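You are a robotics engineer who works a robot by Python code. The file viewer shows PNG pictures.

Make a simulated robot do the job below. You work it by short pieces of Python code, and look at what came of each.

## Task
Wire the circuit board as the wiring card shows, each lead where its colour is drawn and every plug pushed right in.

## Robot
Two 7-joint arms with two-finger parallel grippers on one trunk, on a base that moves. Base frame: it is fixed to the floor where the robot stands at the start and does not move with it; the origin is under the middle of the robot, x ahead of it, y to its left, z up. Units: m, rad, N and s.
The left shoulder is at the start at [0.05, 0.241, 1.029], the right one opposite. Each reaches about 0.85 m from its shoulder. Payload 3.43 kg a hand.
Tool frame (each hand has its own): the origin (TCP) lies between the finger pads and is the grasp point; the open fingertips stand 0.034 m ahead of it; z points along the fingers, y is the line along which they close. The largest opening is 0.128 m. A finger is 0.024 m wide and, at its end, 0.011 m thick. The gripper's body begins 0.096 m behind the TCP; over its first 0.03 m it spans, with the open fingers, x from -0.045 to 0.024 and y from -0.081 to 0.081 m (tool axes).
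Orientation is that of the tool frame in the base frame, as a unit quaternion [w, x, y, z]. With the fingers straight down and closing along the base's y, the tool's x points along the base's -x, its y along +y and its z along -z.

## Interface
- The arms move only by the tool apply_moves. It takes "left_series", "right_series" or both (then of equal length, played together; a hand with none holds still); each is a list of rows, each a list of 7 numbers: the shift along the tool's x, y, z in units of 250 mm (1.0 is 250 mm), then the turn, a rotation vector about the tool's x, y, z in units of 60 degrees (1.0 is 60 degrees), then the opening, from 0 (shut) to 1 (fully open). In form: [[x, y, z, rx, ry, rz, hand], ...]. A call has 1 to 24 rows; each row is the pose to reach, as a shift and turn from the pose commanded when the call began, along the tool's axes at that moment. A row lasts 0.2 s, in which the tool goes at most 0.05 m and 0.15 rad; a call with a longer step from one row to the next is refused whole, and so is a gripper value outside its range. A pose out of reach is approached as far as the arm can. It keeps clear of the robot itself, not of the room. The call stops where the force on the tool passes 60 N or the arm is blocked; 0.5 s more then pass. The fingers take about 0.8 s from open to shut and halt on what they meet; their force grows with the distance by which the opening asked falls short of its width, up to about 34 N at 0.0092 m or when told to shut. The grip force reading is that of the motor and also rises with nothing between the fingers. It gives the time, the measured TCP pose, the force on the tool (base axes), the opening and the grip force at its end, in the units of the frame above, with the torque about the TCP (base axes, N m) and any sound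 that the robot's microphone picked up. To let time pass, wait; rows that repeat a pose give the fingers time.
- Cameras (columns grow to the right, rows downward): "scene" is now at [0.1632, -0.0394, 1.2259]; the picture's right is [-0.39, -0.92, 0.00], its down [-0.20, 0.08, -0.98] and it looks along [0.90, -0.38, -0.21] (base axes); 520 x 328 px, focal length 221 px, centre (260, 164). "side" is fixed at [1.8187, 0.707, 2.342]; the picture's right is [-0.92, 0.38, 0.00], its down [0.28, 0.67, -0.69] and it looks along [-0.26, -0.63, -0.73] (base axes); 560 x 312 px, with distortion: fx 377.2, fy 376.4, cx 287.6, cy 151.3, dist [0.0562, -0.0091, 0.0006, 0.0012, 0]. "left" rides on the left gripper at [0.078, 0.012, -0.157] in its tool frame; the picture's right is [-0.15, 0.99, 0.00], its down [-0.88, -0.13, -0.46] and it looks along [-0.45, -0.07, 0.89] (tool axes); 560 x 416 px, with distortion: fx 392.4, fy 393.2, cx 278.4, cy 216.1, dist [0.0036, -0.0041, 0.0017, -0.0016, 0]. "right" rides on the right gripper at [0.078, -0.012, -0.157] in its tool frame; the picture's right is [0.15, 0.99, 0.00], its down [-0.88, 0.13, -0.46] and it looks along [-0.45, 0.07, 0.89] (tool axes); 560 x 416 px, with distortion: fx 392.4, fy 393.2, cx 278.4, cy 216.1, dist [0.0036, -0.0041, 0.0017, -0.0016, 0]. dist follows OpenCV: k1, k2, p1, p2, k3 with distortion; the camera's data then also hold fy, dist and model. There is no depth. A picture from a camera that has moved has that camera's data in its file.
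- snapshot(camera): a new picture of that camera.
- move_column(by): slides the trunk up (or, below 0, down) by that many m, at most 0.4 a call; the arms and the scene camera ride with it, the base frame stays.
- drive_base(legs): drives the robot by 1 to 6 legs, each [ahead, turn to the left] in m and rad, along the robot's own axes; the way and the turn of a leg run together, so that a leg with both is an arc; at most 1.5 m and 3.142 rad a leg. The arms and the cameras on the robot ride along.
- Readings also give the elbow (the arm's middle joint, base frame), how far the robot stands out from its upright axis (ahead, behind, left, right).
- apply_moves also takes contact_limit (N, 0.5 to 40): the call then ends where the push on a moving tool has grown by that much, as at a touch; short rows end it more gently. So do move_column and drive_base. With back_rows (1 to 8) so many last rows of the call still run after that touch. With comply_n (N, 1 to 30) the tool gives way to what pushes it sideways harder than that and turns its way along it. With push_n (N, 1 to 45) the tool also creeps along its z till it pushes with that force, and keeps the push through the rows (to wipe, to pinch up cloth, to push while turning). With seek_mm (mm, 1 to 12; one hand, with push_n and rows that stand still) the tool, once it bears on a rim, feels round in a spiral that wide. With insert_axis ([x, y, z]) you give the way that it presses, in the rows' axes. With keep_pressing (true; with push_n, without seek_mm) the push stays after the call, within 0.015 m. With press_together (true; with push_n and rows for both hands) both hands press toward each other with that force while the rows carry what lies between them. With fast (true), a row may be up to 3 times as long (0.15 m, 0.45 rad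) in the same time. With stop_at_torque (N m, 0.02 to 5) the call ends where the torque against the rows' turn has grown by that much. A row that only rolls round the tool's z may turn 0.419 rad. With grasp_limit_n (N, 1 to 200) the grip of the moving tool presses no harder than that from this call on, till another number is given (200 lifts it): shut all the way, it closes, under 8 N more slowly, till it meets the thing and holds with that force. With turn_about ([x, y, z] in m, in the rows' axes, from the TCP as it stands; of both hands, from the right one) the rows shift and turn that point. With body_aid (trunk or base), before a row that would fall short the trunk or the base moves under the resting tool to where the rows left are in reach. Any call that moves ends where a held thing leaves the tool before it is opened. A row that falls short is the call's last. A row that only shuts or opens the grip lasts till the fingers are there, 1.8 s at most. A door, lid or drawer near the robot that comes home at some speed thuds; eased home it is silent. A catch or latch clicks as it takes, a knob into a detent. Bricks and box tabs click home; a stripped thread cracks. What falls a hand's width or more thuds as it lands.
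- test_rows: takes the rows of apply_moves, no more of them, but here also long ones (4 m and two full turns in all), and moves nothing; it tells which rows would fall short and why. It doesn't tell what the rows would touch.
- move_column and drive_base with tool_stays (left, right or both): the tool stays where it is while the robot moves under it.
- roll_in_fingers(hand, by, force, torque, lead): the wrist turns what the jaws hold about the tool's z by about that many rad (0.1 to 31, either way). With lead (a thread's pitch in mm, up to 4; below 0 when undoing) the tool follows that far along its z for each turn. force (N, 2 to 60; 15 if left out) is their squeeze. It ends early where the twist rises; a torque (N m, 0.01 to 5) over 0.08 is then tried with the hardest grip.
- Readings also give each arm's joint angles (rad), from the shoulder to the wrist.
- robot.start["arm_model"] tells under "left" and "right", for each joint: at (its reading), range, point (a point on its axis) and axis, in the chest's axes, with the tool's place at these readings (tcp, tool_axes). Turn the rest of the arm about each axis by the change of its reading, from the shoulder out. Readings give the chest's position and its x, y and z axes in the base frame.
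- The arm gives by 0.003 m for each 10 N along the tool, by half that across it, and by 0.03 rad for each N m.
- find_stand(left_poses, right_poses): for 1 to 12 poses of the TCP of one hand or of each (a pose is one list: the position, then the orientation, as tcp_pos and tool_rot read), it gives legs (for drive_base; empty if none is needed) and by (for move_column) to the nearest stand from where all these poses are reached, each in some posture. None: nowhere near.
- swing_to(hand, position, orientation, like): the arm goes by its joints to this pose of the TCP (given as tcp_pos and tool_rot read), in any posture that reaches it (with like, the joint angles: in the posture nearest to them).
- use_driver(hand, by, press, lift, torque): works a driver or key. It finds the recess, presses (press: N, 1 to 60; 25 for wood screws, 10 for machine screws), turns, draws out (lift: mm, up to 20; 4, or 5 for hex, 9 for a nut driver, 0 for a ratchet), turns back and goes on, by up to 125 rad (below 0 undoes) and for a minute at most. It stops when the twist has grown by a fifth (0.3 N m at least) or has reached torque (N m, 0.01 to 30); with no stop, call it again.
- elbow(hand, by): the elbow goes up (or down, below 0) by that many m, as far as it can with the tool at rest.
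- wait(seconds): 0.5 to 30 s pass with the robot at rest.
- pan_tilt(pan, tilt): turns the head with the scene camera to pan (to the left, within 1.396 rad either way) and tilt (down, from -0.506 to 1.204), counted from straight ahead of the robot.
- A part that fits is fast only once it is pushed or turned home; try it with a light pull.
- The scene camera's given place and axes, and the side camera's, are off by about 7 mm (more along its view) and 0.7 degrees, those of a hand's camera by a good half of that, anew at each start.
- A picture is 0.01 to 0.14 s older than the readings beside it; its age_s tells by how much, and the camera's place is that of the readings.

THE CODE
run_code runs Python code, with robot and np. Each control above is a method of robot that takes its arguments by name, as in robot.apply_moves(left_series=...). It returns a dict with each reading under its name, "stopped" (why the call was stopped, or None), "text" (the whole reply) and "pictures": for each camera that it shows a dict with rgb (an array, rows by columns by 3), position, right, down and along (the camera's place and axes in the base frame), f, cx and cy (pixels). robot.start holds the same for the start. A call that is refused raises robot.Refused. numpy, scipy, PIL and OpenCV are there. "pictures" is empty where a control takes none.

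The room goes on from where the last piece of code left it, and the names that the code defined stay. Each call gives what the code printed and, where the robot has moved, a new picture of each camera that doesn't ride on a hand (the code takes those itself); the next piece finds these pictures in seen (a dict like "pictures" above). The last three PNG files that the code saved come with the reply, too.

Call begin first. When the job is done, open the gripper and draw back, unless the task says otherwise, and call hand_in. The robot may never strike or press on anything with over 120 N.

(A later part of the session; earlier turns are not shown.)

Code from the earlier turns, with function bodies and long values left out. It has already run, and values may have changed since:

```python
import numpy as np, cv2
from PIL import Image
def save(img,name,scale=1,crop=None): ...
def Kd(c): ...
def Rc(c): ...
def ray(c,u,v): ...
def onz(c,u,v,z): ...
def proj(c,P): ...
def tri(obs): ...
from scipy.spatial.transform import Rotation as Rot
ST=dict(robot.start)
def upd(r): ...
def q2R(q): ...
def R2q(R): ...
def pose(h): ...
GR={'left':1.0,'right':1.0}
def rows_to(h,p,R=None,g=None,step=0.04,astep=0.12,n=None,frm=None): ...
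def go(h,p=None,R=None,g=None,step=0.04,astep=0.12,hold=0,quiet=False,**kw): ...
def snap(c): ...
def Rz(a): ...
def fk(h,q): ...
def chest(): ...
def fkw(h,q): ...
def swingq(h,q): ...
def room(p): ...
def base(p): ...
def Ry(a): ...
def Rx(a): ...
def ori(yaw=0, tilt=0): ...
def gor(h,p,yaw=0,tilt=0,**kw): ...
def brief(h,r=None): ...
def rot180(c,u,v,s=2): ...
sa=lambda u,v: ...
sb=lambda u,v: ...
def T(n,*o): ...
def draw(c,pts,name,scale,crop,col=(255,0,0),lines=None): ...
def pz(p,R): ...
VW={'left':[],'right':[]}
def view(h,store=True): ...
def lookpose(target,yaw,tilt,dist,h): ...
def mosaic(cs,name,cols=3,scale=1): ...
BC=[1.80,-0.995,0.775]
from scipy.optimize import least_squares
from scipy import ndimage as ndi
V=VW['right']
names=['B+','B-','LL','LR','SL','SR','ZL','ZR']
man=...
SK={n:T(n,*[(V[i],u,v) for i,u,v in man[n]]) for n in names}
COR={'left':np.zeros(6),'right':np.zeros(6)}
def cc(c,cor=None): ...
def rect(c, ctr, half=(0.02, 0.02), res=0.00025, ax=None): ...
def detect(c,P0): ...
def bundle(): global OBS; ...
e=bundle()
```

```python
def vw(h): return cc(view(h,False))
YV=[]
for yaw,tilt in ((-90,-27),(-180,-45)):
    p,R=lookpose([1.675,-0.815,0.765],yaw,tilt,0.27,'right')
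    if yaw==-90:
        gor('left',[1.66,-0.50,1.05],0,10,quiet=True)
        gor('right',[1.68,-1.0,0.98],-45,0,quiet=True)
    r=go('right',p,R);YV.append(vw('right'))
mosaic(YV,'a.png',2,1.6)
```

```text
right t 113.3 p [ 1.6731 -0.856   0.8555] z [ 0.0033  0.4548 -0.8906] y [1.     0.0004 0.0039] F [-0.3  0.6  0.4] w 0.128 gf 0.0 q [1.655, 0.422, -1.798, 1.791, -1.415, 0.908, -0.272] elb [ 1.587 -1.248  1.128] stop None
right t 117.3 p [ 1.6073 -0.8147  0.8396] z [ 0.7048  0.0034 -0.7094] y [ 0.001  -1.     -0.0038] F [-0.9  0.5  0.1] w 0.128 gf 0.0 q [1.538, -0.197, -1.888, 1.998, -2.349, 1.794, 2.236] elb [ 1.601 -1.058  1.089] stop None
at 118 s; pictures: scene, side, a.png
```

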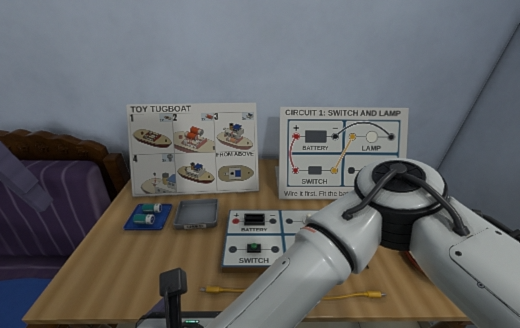

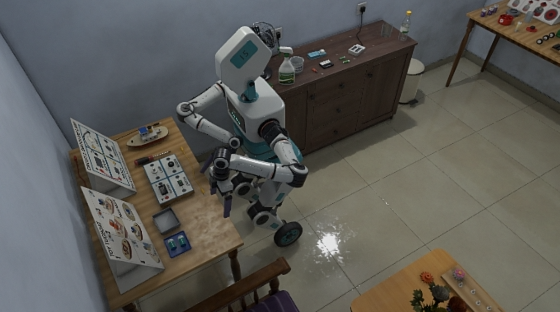

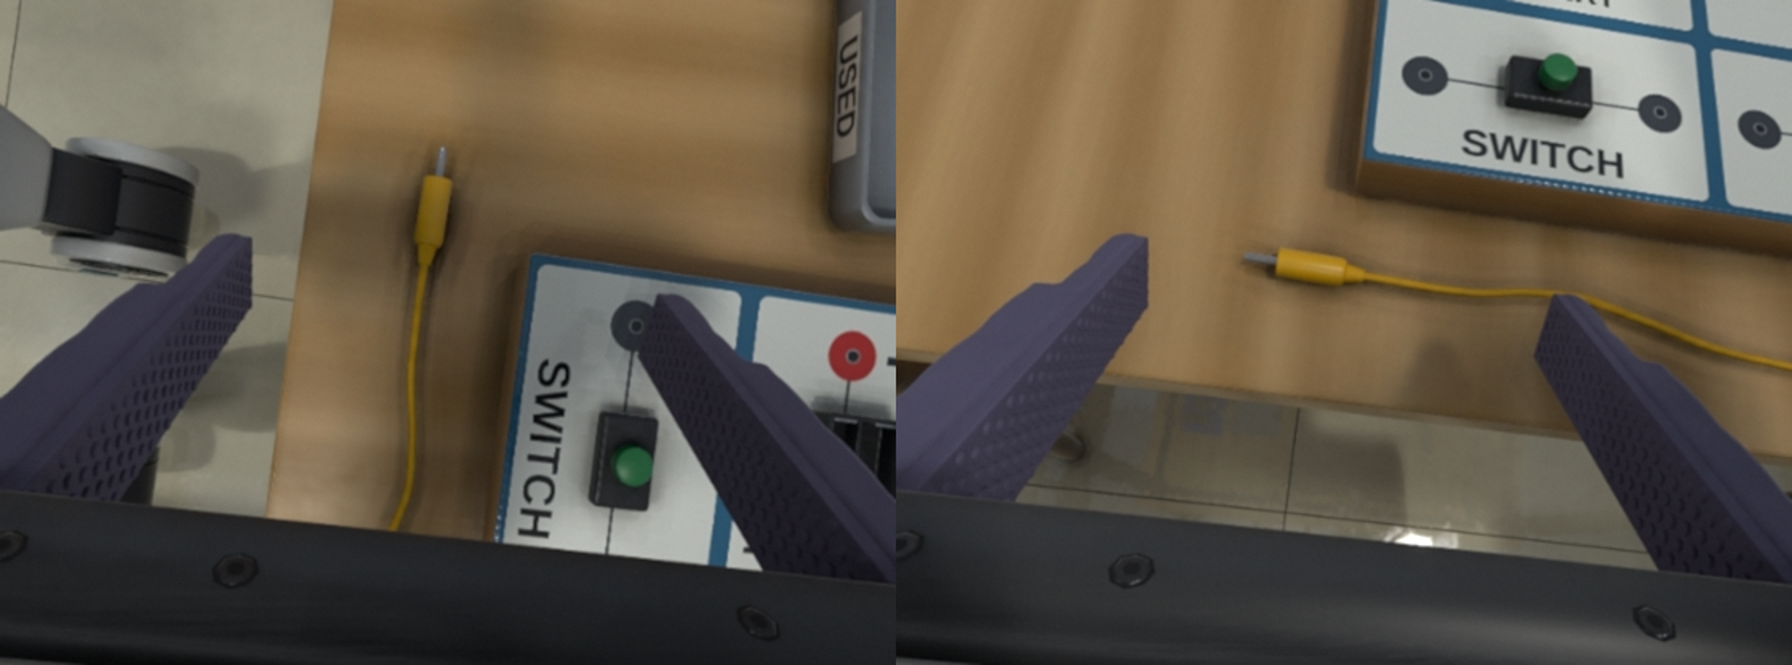

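```python
m=lambda i,u,v:(YV[i],(u-i*896+.5)/1.6-.5,(v+.5)/1.6-.5)
tip=T('tip',m(0,443,147),m(1,1243,258))
T('front',m(0,439,177),m(1,1277,263))
T('back',m(0,429,246),m(1,1346,272))
T('board top corner',m(0,534,254),m(1,1364,160))
print(room(onz(*m(1,1356,191),0.755)),room(onz(*m(1,1356,191),0.76)),room(onz(*m(1,1356,191),0.765)))
def grid(c,ctr_room,half=(0.05,0.05),res=0.00015,stepg=0.01):
    im,Pw=rect(c,base(ctr_room),half,res);im=np.ascontiguousarray(im)
    u0,v0=ctr_room[0],ctr_room[1]
    for v in np.arange(np.ceil((v0-half[0])/stepg),np.floor((v0+half[0])/stepg)+1)*stepg:
        x=int(round((v0-v+half[0])/res))
        for u in np.arange(np.ceil((u0-half[1])/stepg),np.floor((u0+half[1])/stepg)+1)*stepg:
            y=int(round((u0-u+half[1])/res));cv2.drawMarker(im,(x,y),(0,255,255),cv2.MARKER_CROSS,5,1)
        cv2.putText(im,'%.2f'%v,(x-20,12),cv2.FONT_HERSHEY_SIMPLEX,0.38,(255,255,255),1,cv2.LINE_AA)
    for u in np.arange(np.ceil((u0-half[1])/stepg),np.floor((u0+half[1])/stepg)+1)*stepg:
        y=int(round((u0-u+half[1])/res));cv2.putText(im,'%.2f'%u,(0,y+4),cv2.FONT_HERSHEY_SIMPLEX,0.38,(255,255,255),1,cv2.LINE_AA)
    return im
z=room(tip)[2]
mosaic([grid(c,[1.675,-0.81,z],(0.055,0.05)) for c in YV],'a.png',2)
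```

```text
tip [ 1.6644 -0.7741  0.7631] [0.0007, 0.0007]
front [ 1.6642 -0.7877  0.7643] [0.0013, 0.0013]
back [ 1.664  -0.8166  0.7651] [0.001, 0.001]
board top corner [ 1.704  -0.817   0.7862] [0.0012, 0.0012]
[ 1.7082 -0.8183  0.755 ] [ 1.7051 -0.818   0.76  ] [ 1.702  -0.8177  0.765 ]
at 118 s; pictures: a.png
```

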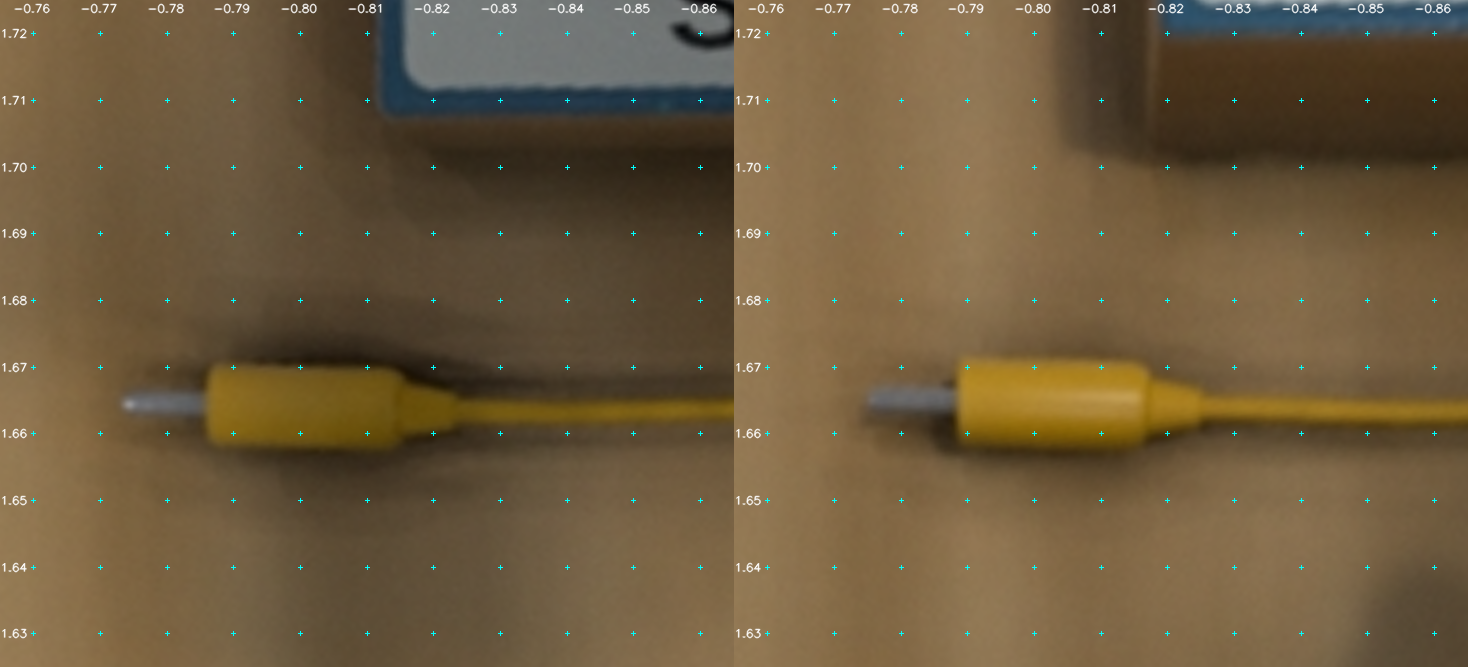

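```python
def onplane(c,u,v,p0,n):
    o,r=ray(c,u,v);return o+r*((np.array(p0)-o)@n)/(r@n)
def intool(c,P): return (np.array(P)-c['tp'])@c['tR']
c=YV[0]
for (u,v),y in (((252,238),-0.064),((251,308),-0.064),((657,296),0.064),((639,355),0.064),((90,495),-0.064),((770,568),0.064)):
    Pw=onplane(c,(u+.5)/1.6-.5,(v+.5)/1.6-.5,c['tp']+c['tR'][:,1]*y,c['tR'][:,1]);print(intool(c,Pw))
print('cam in tool',intool(c,c['position']))
# side view of the right hand from the left hand camera
gor('right',[1.68,-0.93,0.93],-90,-30,quiet=True)
gor('right',[1.72,-0.93,0.90],0,0,g=0.1)
p,R=lookpose([1.72,-0.93,0.90],-90,45,0.34,'left');print(room(p))
print(robot.test_rows(left_series=rows_to('left',p,R,n=6))['text'])
```

```text
[ 0.0114 -0.064   0.0316]
[-0.012  -0.064   0.0317]
[0.0112 0.064  0.0335]
[-0.0098  0.064   0.0322]
[-0.0017 -0.064  -0.0689]
[-0.008   0.064  -0.0611]
cam in tool [ 0.0783 -0.0157 -0.1524]
right t 124.2 p [ 1.721  -0.9317  0.9001] z [-0.0001 -0.002  -1.    ] y [-0.0031  1.     -0.002 ] F [ 0.  -0.5  0.9] w 0.0125 gf 0.2 q [1.843, 0.258, -1.84, 1.511, -1.293, 1.398, -1.955] elb [ 1.592 -1.196  1.186] stop None
[ 1.725  -0.7949  1.0008]
left hand would fall short: row 3, 4, 5, 6 (row 3: joint 7 at its end (1 is at the shoulder); short by 0.004 m and 0.017 rad; another posture of the arm reaches the last pose; with body_aid the robot looks for a place from which the rows are in reach)
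at 124 s; pictures: scene, side
```

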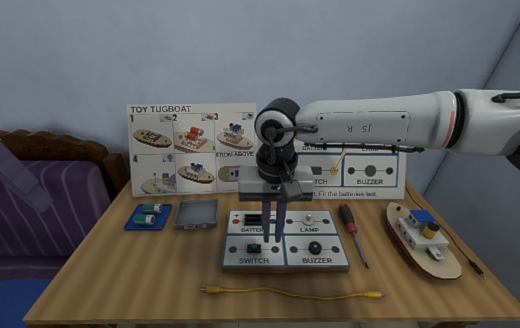

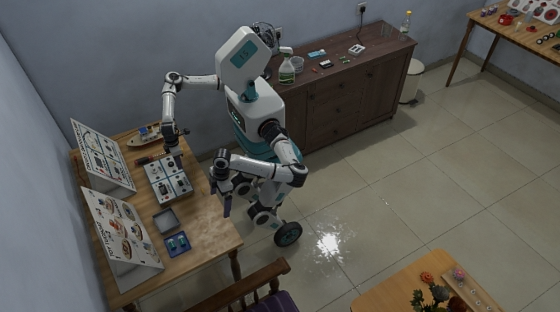

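```python
ZT=0.758
def grasp_pose(front_uv,ang,theta=45,gap=0.002,h0=0.0007,case='B'):
    # front_uv: room place of the body's front face; ang: direction of the pin in degrees (room)
    th=np.radians(theta);a=np.array([np.cos(np.radians(ang)),np.sin(np.radians(ang)),0])
    s0=-gap-0.023*np.cos(th)
    ds=-0.0115*np.cos(th)+0.034*np.sin(th);dh=-0.0115*np.sin(th)-0.034*np.cos(th)
    p=np.array([front_uv[0],front_uv[1],ZT])+a*(s0-ds)+np.array([0,0,h0-dh])
    R=ori(ang+180,-theta) if case=='B' else ori(ang,theta)
    return p,R
pg,Rg=grasp_pose([1.6642,-0.787],89.5)
print(pg)
go('right',base([1.668,-0.86,0.90]),ori(-90,-20),g=0.22,quiet=True)
go('right',base(pg+[0,0,0.04]),Rg,quiet=True)
r=go('right',base(pg+[0,0,0.018]),Rg)
c=vw('right')
save(c['rgb'],'a.png',2);save(grid(c,[1.665,-0.80,0.764],(0.05,0.04)),'b.png')
```

```text
[ 1.6639 -0.8212  0.7909]
right t 129.2 p [ 1.6631 -0.8201  0.8092] z [ 0.0016  0.7102 -0.704 ] y [ 1.     -0.0033 -0.001 ] F [ 0.8 -0.1  0. ] w 0.0285 gf 0.1 q [1.511, 0.454, -1.929, 1.784, -1.374, 0.452, -0.452] elb [ 1.585 -1.256  1.086] stop None
at 130 s; pictures: scene, side, a.png, b.png
```

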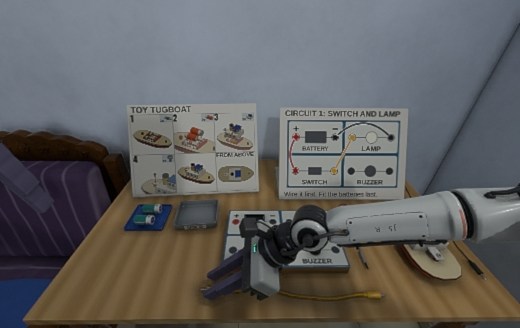

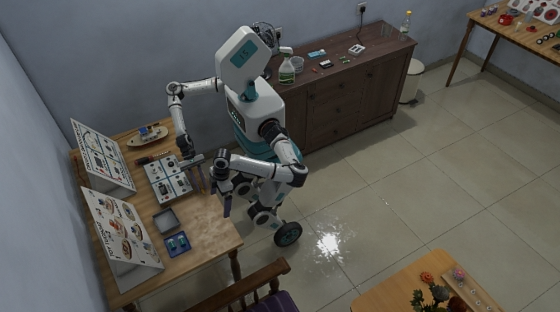

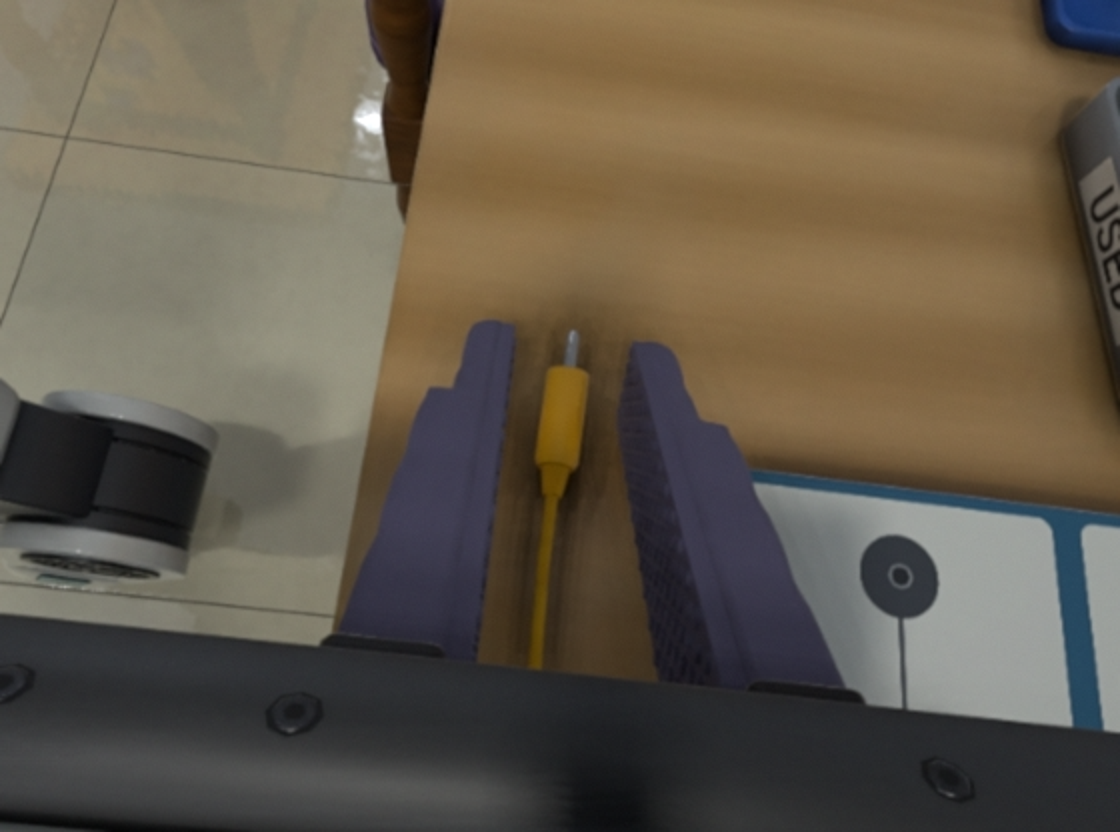

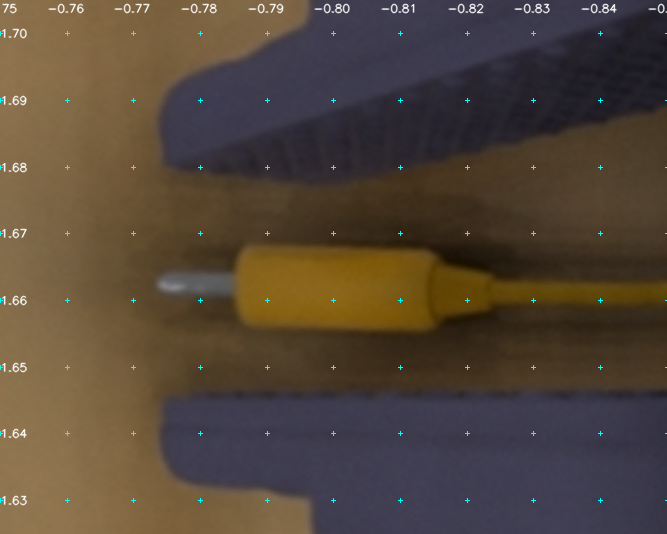

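```python
def rel(h,d,g=None,step=0.02,hold=0,rot=None,quiet=False,n=None,**kw):
    p0,R0=pose(h)
    R=R0 if rot is None else Rot.from_rotvec(base(np.radians(rot))).as_matrix()@R0
    rows=rows_to(h,p0+base(d),R,g,step=step,n=n)
    rows+= [rows[-1]]*hold
    r=upd(robot.apply_moves(**{h+'_series':rows},**kw))
    if g is not None:GR[h]=g
    if not quiet:brief(h,r)
    return r
rel('right',[-0.001,-0.0003,-0.012],g=0.2,hold=1)
r=rel('right',[0,0,-0.012],step=0.001,contact_limit=3)
```

```text
right t 130.6 p [ 1.6616 -0.8199  0.7977] z [ 0.0062  0.7083 -0.7059] y [ 1.     -0.0095 -0.0007] F [-0.1 -0.3  1.2] w 0.0257 gf 0.2 q [1.494, 0.447, -1.948, 1.775, -1.4, 0.428, -0.438] elb [ 1.587 -1.255  1.077] stop None
right t 132.7 p [ 1.662  -0.8195  0.7934] z [ 0.0068  0.7079 -0.7062] y [ 0.9999 -0.0109 -0.0013] F [-0.1 -1.3  0.1] w 0.0257 gf 0.1 q [1.485, 0.447, -1.948, 1.768, -1.401, 0.426, -0.445] elb [ 1.583 -1.252  1.076] stop stopped in row 8 (right hand): the force on the tool changed by as much as was asked; the commanded pose now lies on the row's line, as far along as the tool got
   > stopped in row 8 (right hand): the force on the tool changed by as much as was asked; the commanded pose now lies on the row's line, as far along as the tool got
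at 133 s; pictures: scene, side
```

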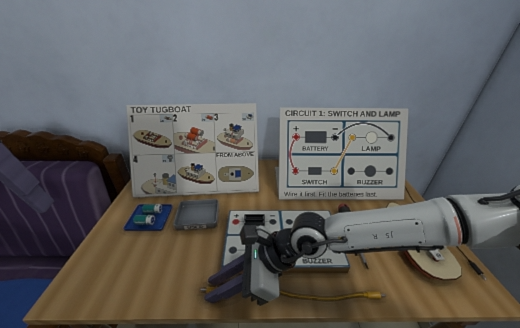

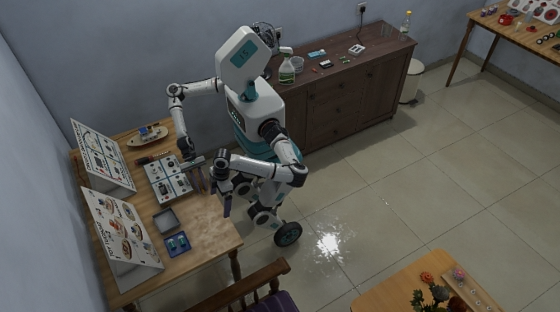

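```python
c=vw('right');print(ST['right_moment'],ST['right_ft_force'])
save(c['rgb'],'a.png',3,(180,120,420,330))
p,R=lookpose([1.68,-0.84,0.79],100,-60,0.33,'left');print(room(p))
r=go('left',base([1.66,-0.58,0.98]),ori(60,-10),quiet=True)
r=go('left',p,R)
c2=vw('left');save(c2['rgb'],'b.png',2)
```

```text
[-0.02, -0.02, -0.03] [0.1, -1.3, 0.1]
[ 1.6537 -0.7171  0.887 ]
left t 138.0 p [ 1.6521 -0.7184  0.8875] z [ 0.1505 -0.8533 -0.4992] y [-0.9851 -0.1721 -0.0029] F [0.5 0.1 0.2] w 0.1279 gf 0.1 q [1.737, 1.351, -2.108, 2.011, -0.531, 0.668, -1.492] elb [ 1.385 -0.356  1.112] stop None
at 139 s; pictures: scene, side, a.png, b.png
```

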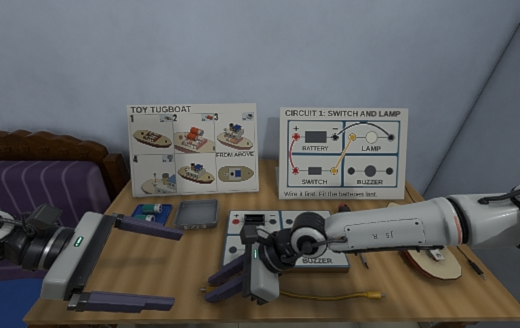

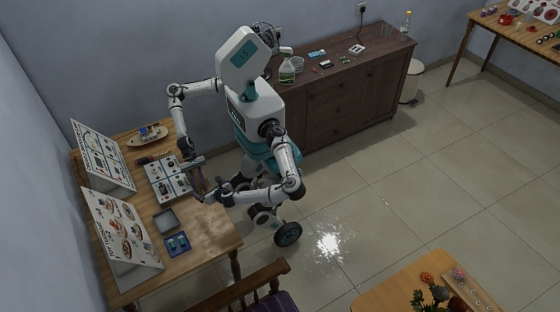

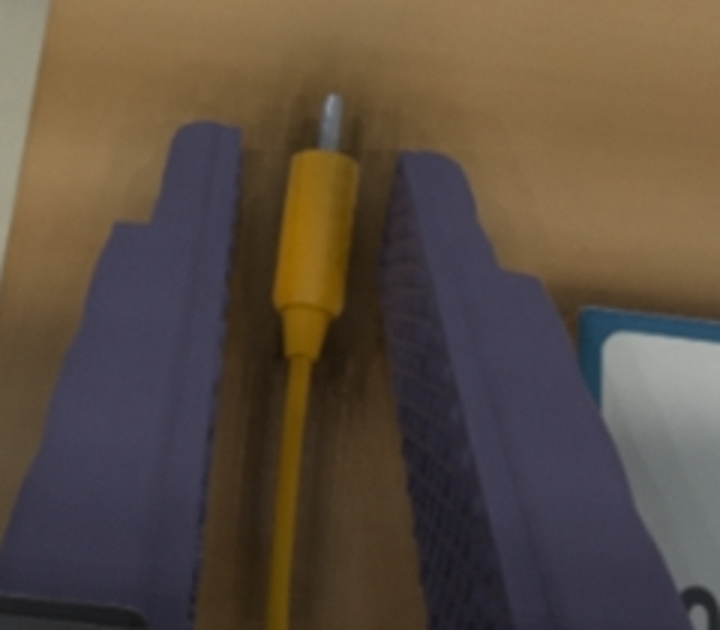

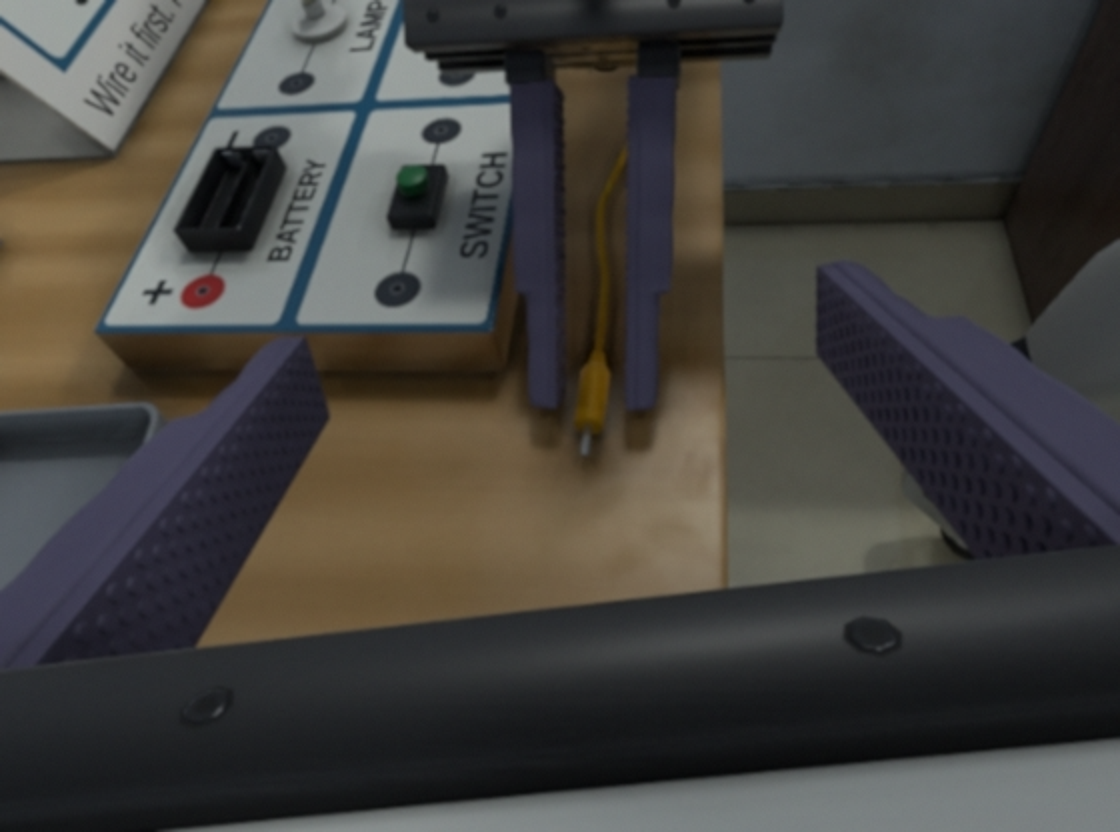

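```python
def F(h,t=0.6):
    upd(robot.wait(seconds=t));return room(ST[h+'_ft_force'])
print(F('right',1.5))
for i in range(6):
    rel('right',[0,0,-0.0005],quiet=True);f=F('right');print(room(pose('right')[0]),f,ST['right_moment'])
    if f[2]>1.5:break
```

```text
[-1.4859  0.2049  0.1   ]
[ 1.6616 -0.8194  0.7934] [2.2032 0.6048 2.7   ] [0.05, 0.0, -0.04]
at 141 s; pictures: scene, side
```

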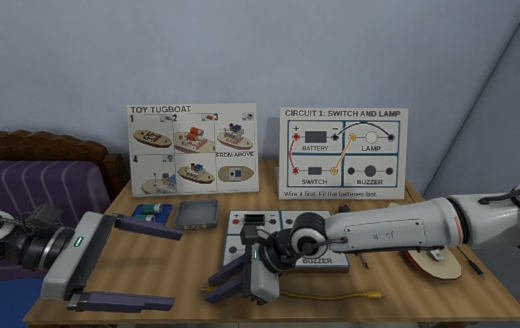

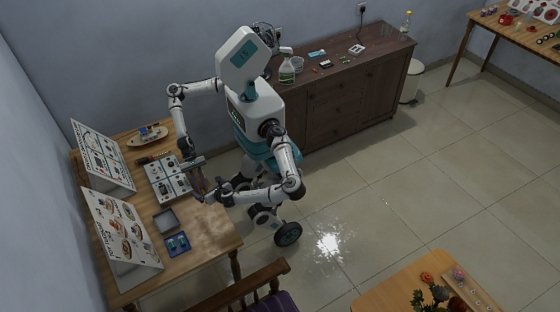

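```python
ZT=0.7607
rel('right',[0,0,0.001],quiet=True);print(F('right'))
r=rel('right',[0,0,0],g=0.0,hold=1)
cg=vw('right');brief('right')
r=rel('right',[0,0,0.03],step=0.01)
c=vw('right');c2=vw('left')
save(np.hstack([cg['rgb'][120:330,180:420],c['rgb'][120:330,180:420]]),'a.png',3);save(c2['rgb'],'b.png',2)
```

```text
[-1.0043  0.0375  0.4   ]
right t 142.9 p [ 1.6614 -0.8195  0.7935] z [ 0.0064  0.7101 -0.704 ] y [ 1.     -0.0096 -0.0005] F [ 0.3 -0.2  0.8] w 0.0098 gf 34.4 q [1.485, 0.447, -1.948, 1.772, -1.403, 0.426, -0.443] elb [ 1.585 -1.257  1.078] stop None
right t 142.9 p [ 1.6614 -0.8195  0.7935] z [ 0.0064  0.7101 -0.704 ] y [ 1.     -0.0096 -0.0005] F [ 0.3 -0.2  0.8] w 0.0098 gf 34.4 q [1.485, 0.447, -1.948, 1.772, -1.403, 0.426, -0.443] elb [ 1.585 -1.257  1.078] stop None
right t 144.5 p [ 1.6604 -0.8217  0.8229] z [ 0.0068  0.7079 -0.7062] y [ 0.9999 -0.0109 -0.0013] F [-0.5 -0.4  0.1] w 0.0098 gf 33.9 q [1.543, 0.468, -1.922, 1.815, -1.386, 0.466, -0.405] elb [ 1.582 -1.262  1.092] stop None
at 146 s; pictures: scene, side, a.png, b.png
```

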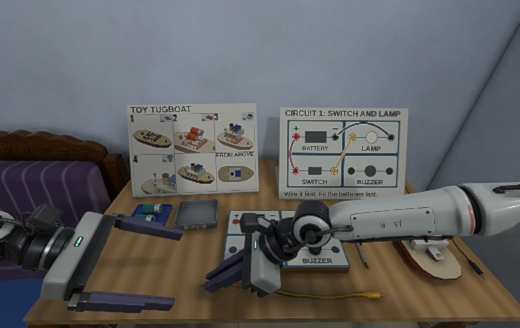

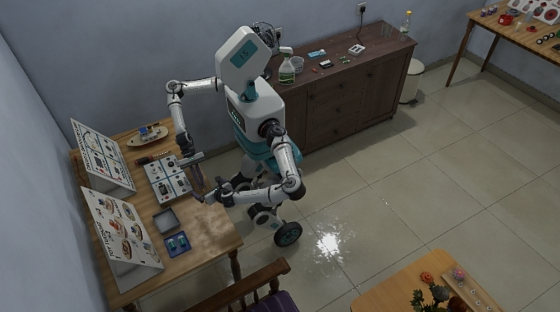

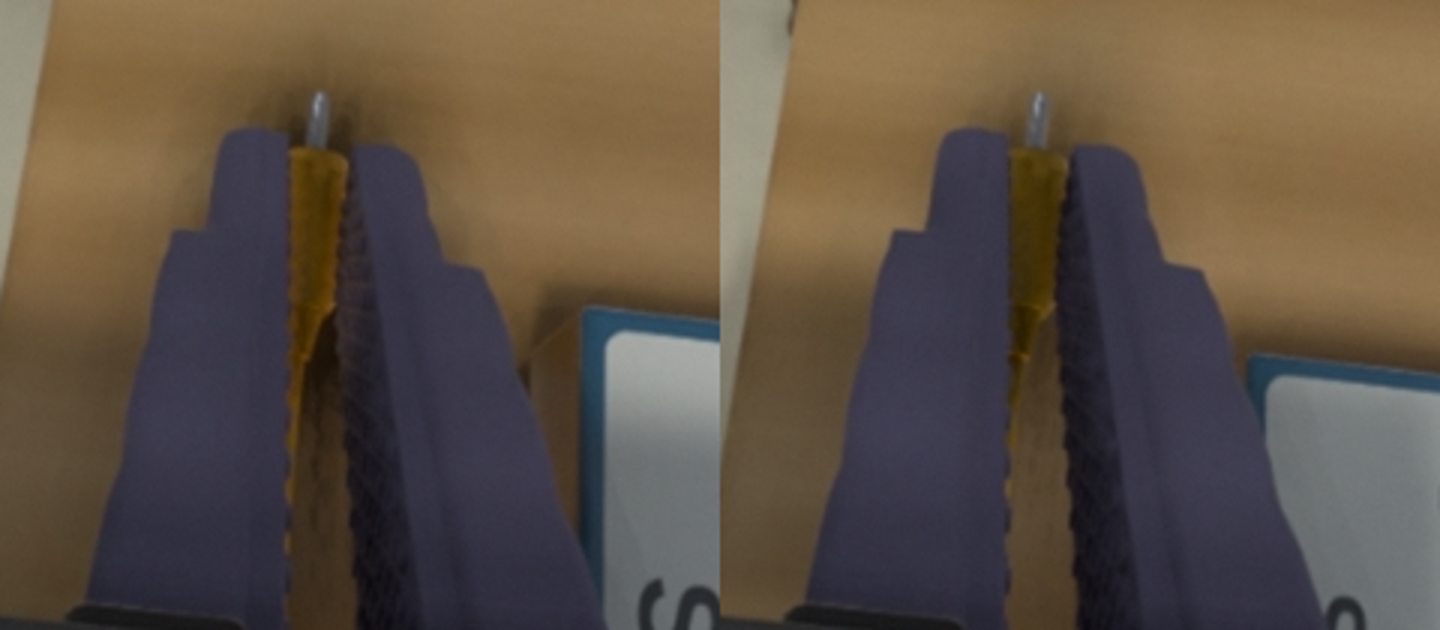

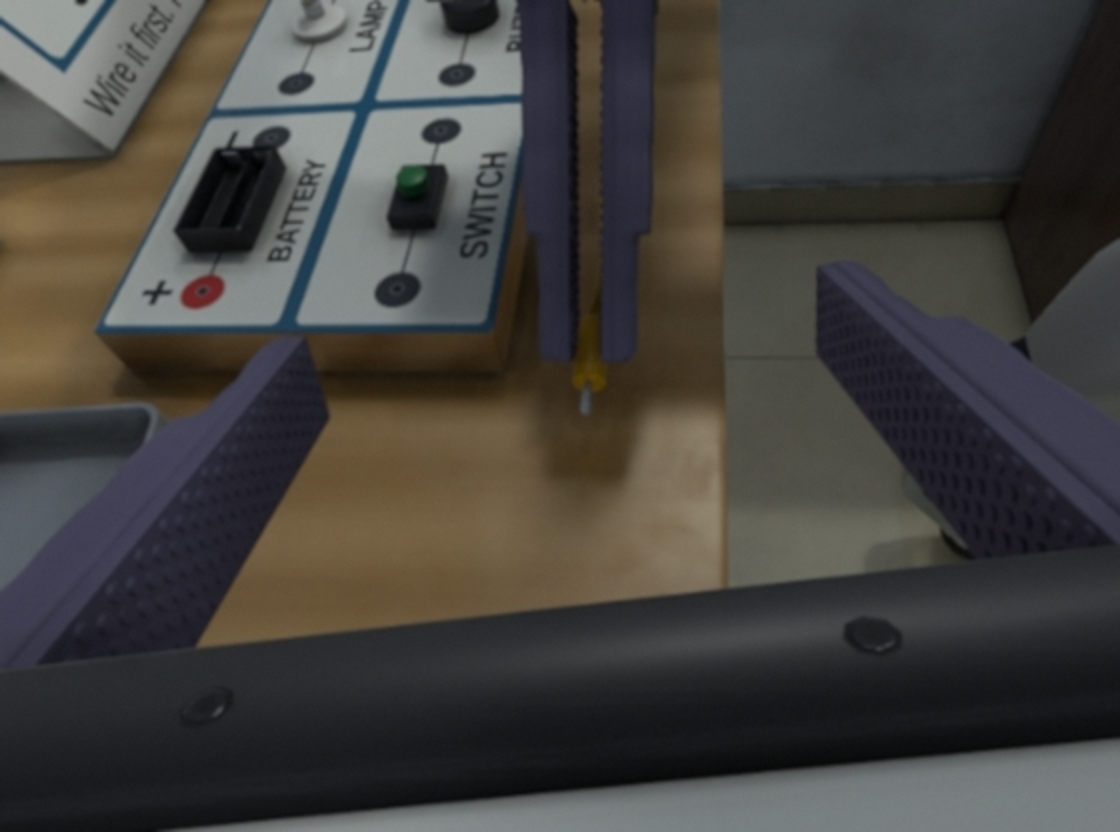

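```python
def cpx(c,u,v,x0,y0,s): return (c,x0+(u+.5)/s-.5,y0+(v+.5)/s-.5)
TIP={};AX={}
def settip(h,cg,u,v):
    Pw=onz(cg,u,v,ZT+0.006);t=intool(cg,Pw);print('tip tool',t);t[1]=0
    a=np.cross(cg['tR'][:,1],[0,0,1.]);a/=np.linalg.norm(a)
    if a@cg['tR'][:,2]<0:a=-a
    TIP[h]=t;AX[h]=a@cg['tR'];AX[h][1]=0;print('axis',AX[h])
settip('right',*cpx(cg,321,92,180,120,3))
print(intool(cg,onz(*cpx(cg,318,150,180,120,3),ZT+0.006)))
def tipw(h):
    p,R=pose(h);return room(p+R@TIP[h]),room(R@AX[h])
def ins_pose(h,tip_room,yaw):
    t=np.degrees(np.arctan2(AX[h][0],AX[h][2]))
    R=ori(yaw,t);return base(tip_room)-R@TIP[h],R
gor('left',[1.66,-0.62,0.92],100,-60,quiet=True)
go('right',base([1.68,-0.88,0.885]),ori(-80,-30),step=0.015,astep=0.08,quiet=True)
r=go('right',base([1.72,-0.93,0.895]),ori(-40,10),step=0.015,astep=0.08)
c2=vw('left');save(c2['rgb'],'b.png',2)
```

```text
tip tool [0.0124 0.0003 0.0506]
axis [0.704  0.     0.7102]
[0.0044 0.0009 0.0425]
right t 151.2 p [ 1.7212 -0.9309  0.8971] z [ 0.1406 -0.1104 -0.9839] y [0.6427 0.7661 0.0059] F [ 0.2 -0.3  0. ] w 0.0098 gf 34.1 q [1.932, 0.187, -1.944, 1.6, -1.379, 1.347, -1.11] elb [ 1.589 -1.176  1.209] stop None
at 153 s; pictures: scene, side, b.png
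```

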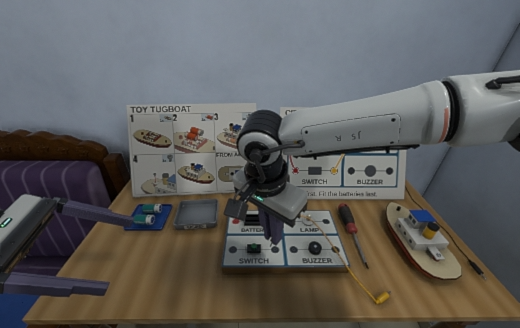

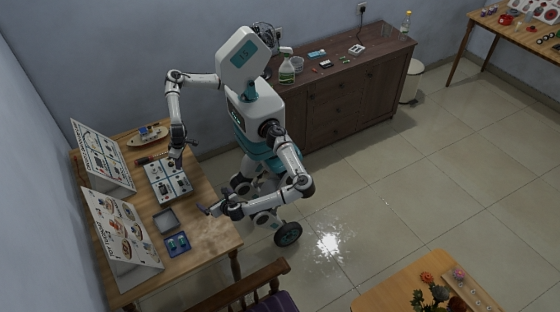

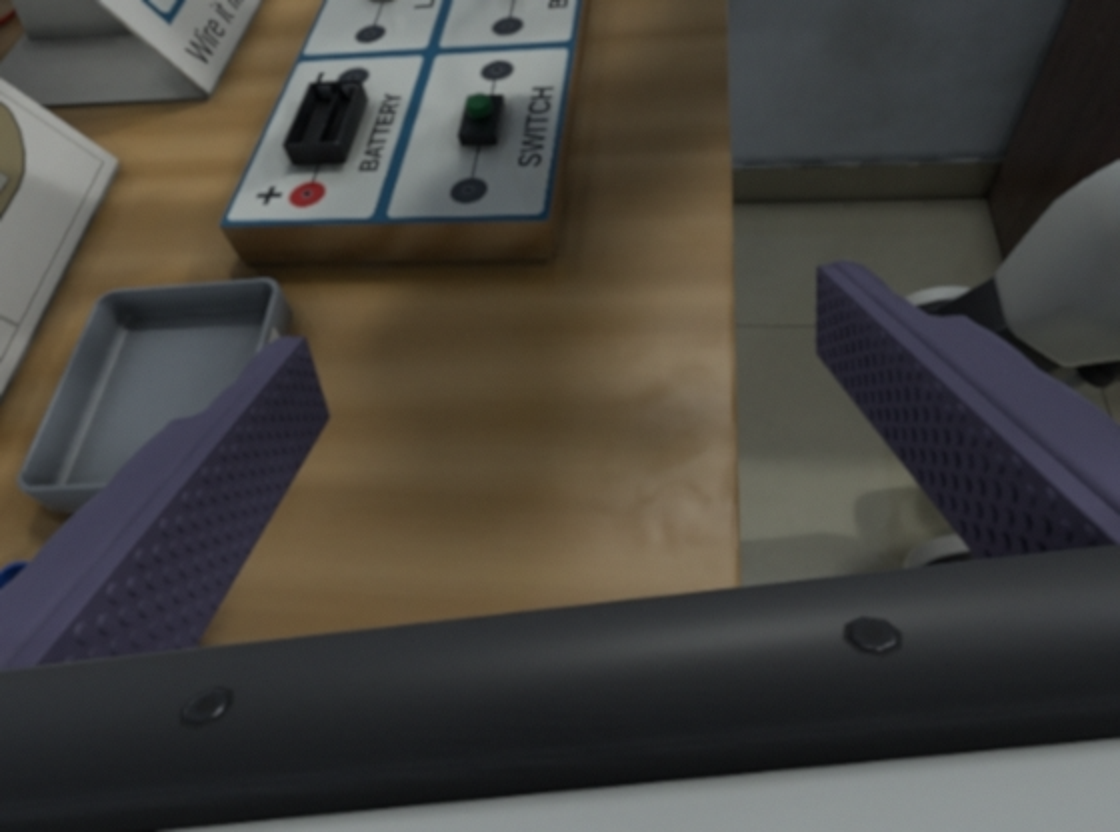

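```python
sk=lambda n:room(SK[n])
p,R=ins_pose('right',sk('LL')+[0,0,0.045],0)
r=go('right',p,R,step=0.015,astep=0.08,quiet=True)
p,R=ins_pose('right',sk('LL')+[0,0,0.015],0)
r=go('right',p,R,step=0.015,astep=0.08);print(tipw('right'))
def obs_pose(target,yaw,tilt,dist,h,dx=-0.25):
    R=ori(yaw,tilt);cam=np.array([0.078,0.012 if h=='left' else -0.012,-0.157])
    d=np.array([dx,-0.04 if h=='left' else 0.04,0.97]);d/=np.linalg.norm(d)
    return base(target)-R@(cam+d*dist),R
p,R=obs_pose(sk('LL')+[0,0,0.01],100,-75,0.30,'left');print(room(p))
print(robot.test_rows(left_series=rows_to('left',p,R,n=6))['text'])
c=vw('right');save(c['rgb'],'a.png',2)
```

```text
right t 157.0 p [ 1.8088 -0.9914  0.8482] z [ 0.7041 -0.0004 -0.7101] y [0.0007 1.     0.0001] F [-0.1  0.4 -0.1] w 0.0098 gf 34.3 q [1.871, 0.361, -2.234, 1.908, -2.382, 1.052, -1.208] elb [ 1.582 -1.233  1.182] stop None
(array([ 1.8356, -0.9914,  0.8036]), array([ 0.    ,  0.0001, -1.    ]))
[ 1.8146 -0.8624  0.8302]
every row is in reach
at 158 s; pictures: scene, side, a.png
```

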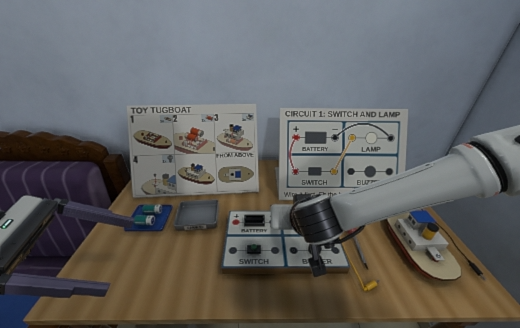

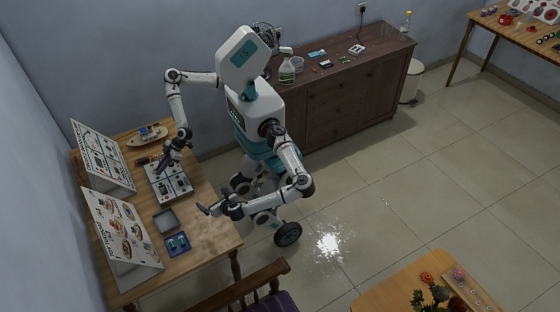

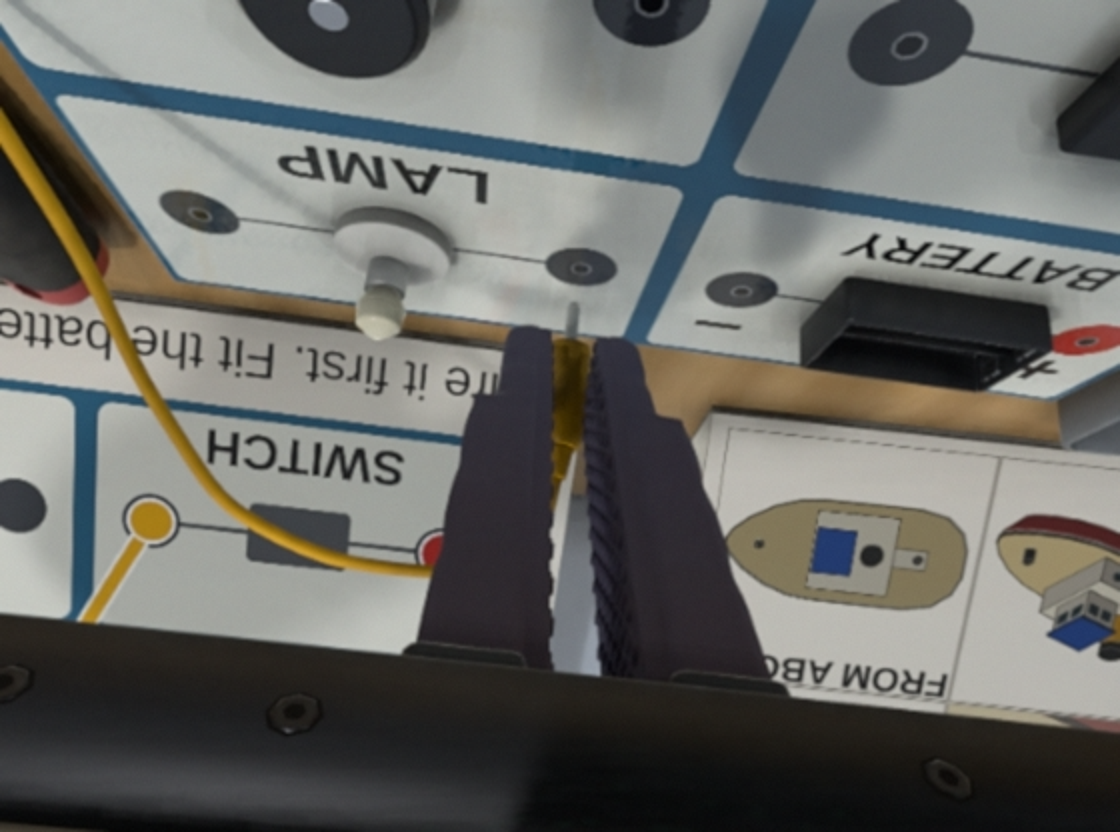

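```python
p,R=obs_pose(sk('LL')+[0,0,0.01],92,-72,0.335,'left');print(room(p))
r=go('left',p,R,step=0.025)
def overlay(c,h,n,name,half=40,s=8):
    t,a=tipw(h);S0=sk(n)
    uv=proj(c,base((t+S0)/2))[0];x0,y0=int(uv[0])-half,int(uv[1])-half
    im=np.array(Image.fromarray(c['rgb']).crop((x0,y0,x0+2*half,y0+2*half)).resize((2*half*s,2*half*s),Image.BICUBIC))
    f=lambda P:tuple(np.round((proj(c,base(P))[0]-[x0,y0]+.5)*s-.5).astype(int).tolist())
    for P_,col in ((t,(255,0,0)),(t-a*0.013,(255,0,0)),(t-a*0.042,(255,0,0)),(S0,(0,255,0))): cv2.drawMarker(im,f(P_),col,cv2.MARKER_CROSS,7,1)
    cv2.circle(im,f([t[0],t[1],S0[2]]),3,(0,128,255),1)
    print(name,'origin',x0,y0,'tip px',f(t),'socket px',f(S0))
    return im,(x0,y0,s)
c2=vw('left');c=vw('right')
i1,o1=overlay(c,'right','LL','own');i2,o2=overlay(c2,'right','LL','obs')
save(np.hstack([i1,i2]),'a.png');save(c2['rgb'],'b.png',2)
```

```text
[ 1.8302 -0.8329  0.8557]
left t 160.4 p [ 1.83   -0.8327  0.8544] z [ 0.0306 -0.9502 -0.3101] y [-0.9995 -0.0323  0.0004] F [0.  0.1 0.6] w 0.1279 gf 0.0 q [1.372, 0.56, -1.859, 1.0, -0.049, 1.009, -1.88] elb [ 1.566 -0.506  1.052] stop None
own origin 250 102 tip px (315, 416) socket px (347, 237)
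obs origin 241 82 tip px (327, 264) socket px (328, 397)
at 161 s; pictures: scene, side, a.png, b.png
```

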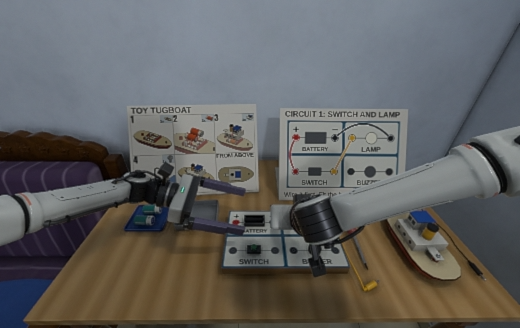

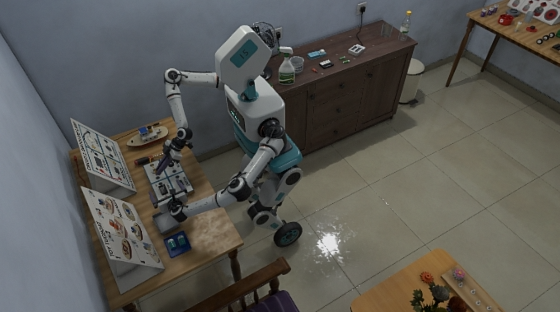

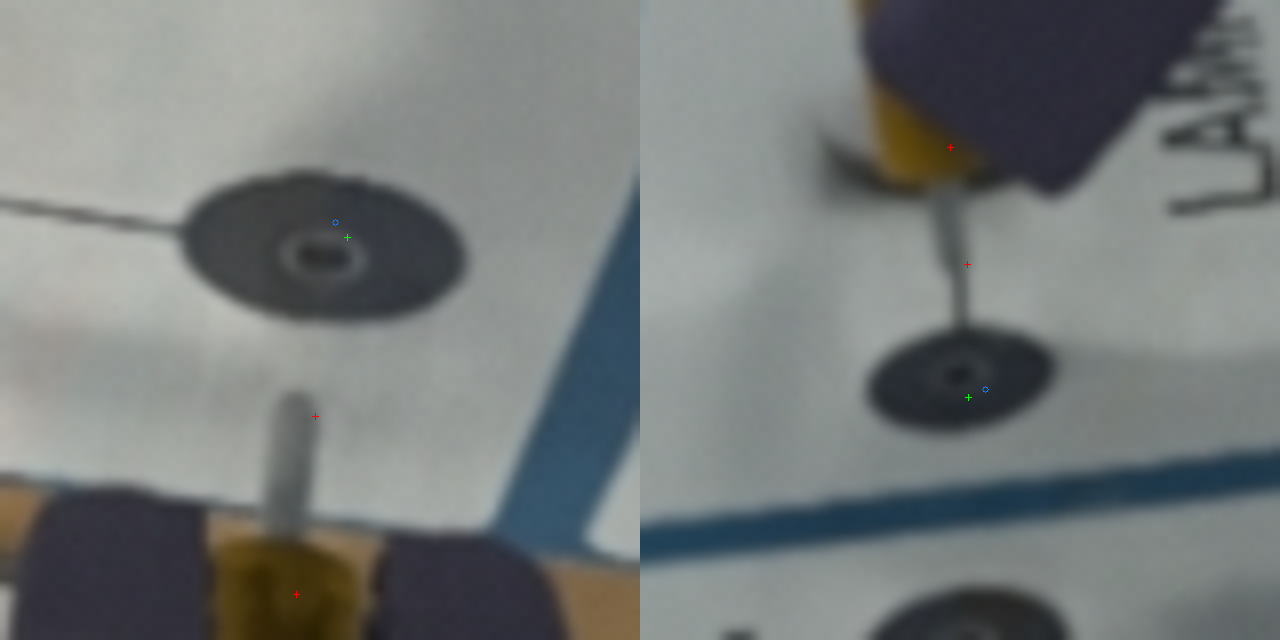

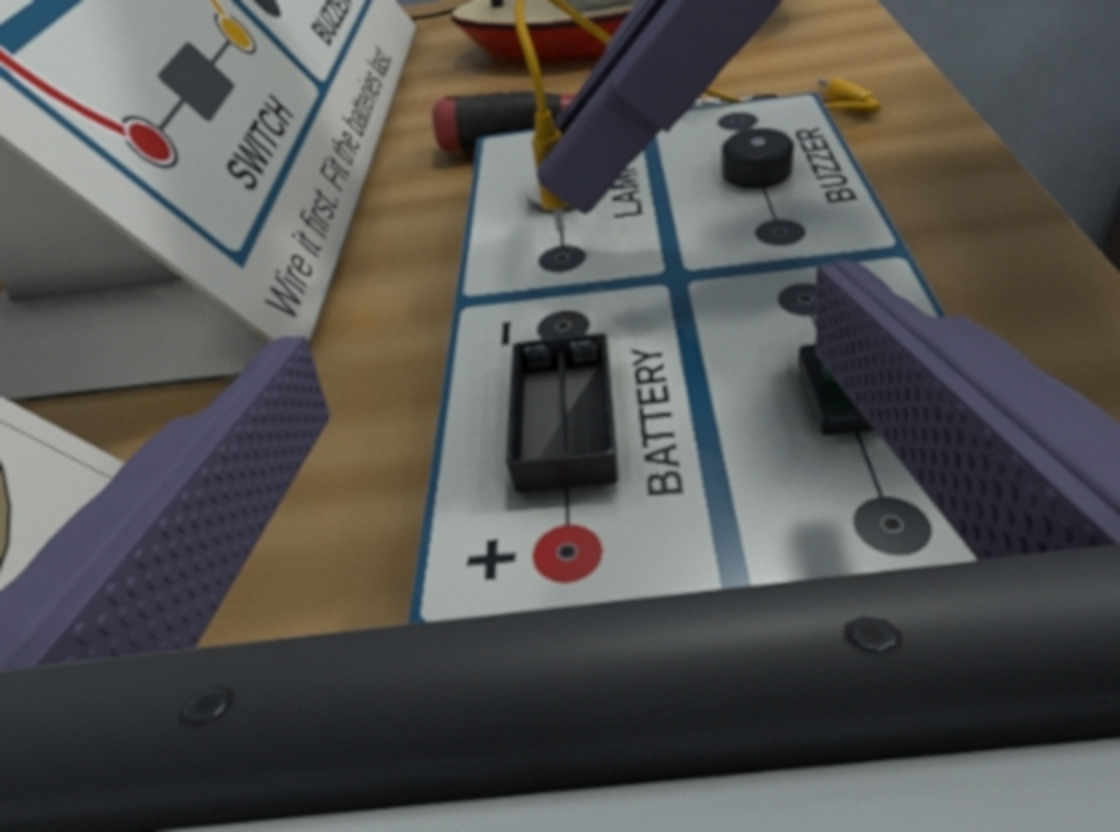

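```python
for h in VW:
    for cx in VW[h]: print(h,intool(cx,cx['position']),Rot.from_matrix(cx['tR'].T@Rc(cx)).as_rotvec(),cx['age_s'])
for cx in (cg,c): print(intool(cx,cx['position']),Rot.from_matrix(cx['tR'].T@Rc(cx)).as_rotvec())
```

```text
left [ 0.0792  0.0119 -0.1569] [-0.3517 -0.4138  1.6807] 0.03
left [ 0.0769  0.0107 -0.1577] [-0.3469 -0.3996  1.6814] 0.037
left [ 0.0784  0.0109 -0.1555] [-0.3493 -0.4093  1.6845] 0.047
left [ 0.078   0.0111 -0.1562] [-0.3536 -0.4098  1.684 ] 0.056
left [ 0.0788  0.0142 -0.1578] [-0.3472 -0.403   1.6847] 0.032
left [ 0.0773  0.0129 -0.1569] [-0.349  -0.4081  1.685 ] 0.041
left [ 0.0775  0.0125 -0.1572] [-0.3481 -0.4073  1.682 ] 0.046
left [ 0.0804  0.0113 -0.1564] [-0.3479 -0.4074  1.6812] 0.025
left [ 0.0794  0.0097 -0.1571] [-0.3512 -0.4016  1.6781] 0.037
right [ 0.0781 -0.0126 -0.1574] [-0.3942 -0.3383  1.3968] 0.05
right [ 0.0756 -0.011  -0.1565] [-0.3849 -0.3297  1.3965] 0.023
right [ 0.0776 -0.0112 -0.1561] [-0.3884 -0.3397  1.3987] 0.031
right [ 0.0779 -0.0112 -0.1552] [-0.3876 -0.3348  1.3962] 0.037
right [ 0.0772 -0.0125 -0.1569] [-0.3892 -0.3344  1.3942] 0.051
right [ 0.0781 -0.0118 -0.1568] [-0.3927 -0.338   1.3932] 0.054
right [ 0.077  -0.0124 -0.158 ] [-0.39   -0.3342  1.3917] 0.046
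right [ 0.0766 -0.0101 -0.1576] [-0.3871 -0.3356  1.391 ] 0.037
right [ 0.0764 -0.0117 -0.1569] [-0.3887 -0.3395  1.3909] 0.031
right [ 0.0761 -0.0112 -0.1561] [-0.3941 -0.3359  1.3945] 0.053
right [ 0.0778 -0.011  -0.1576] [-0.3942 -0.3357  1.3967] 0.05
right [ 0.0763 -0.0111 -0.1572] [-0.3872 -0.3338  1.3976] 0.045
[ 0.076  -0.0147 -0.1524] [-0.3962 -0.3344  1.3928]
[ 0.0774 -0.0167 -0.1511] [-0.3977 -0.3345  1.3907]
at 161 s; pictures: none, as the robot has not moved
```

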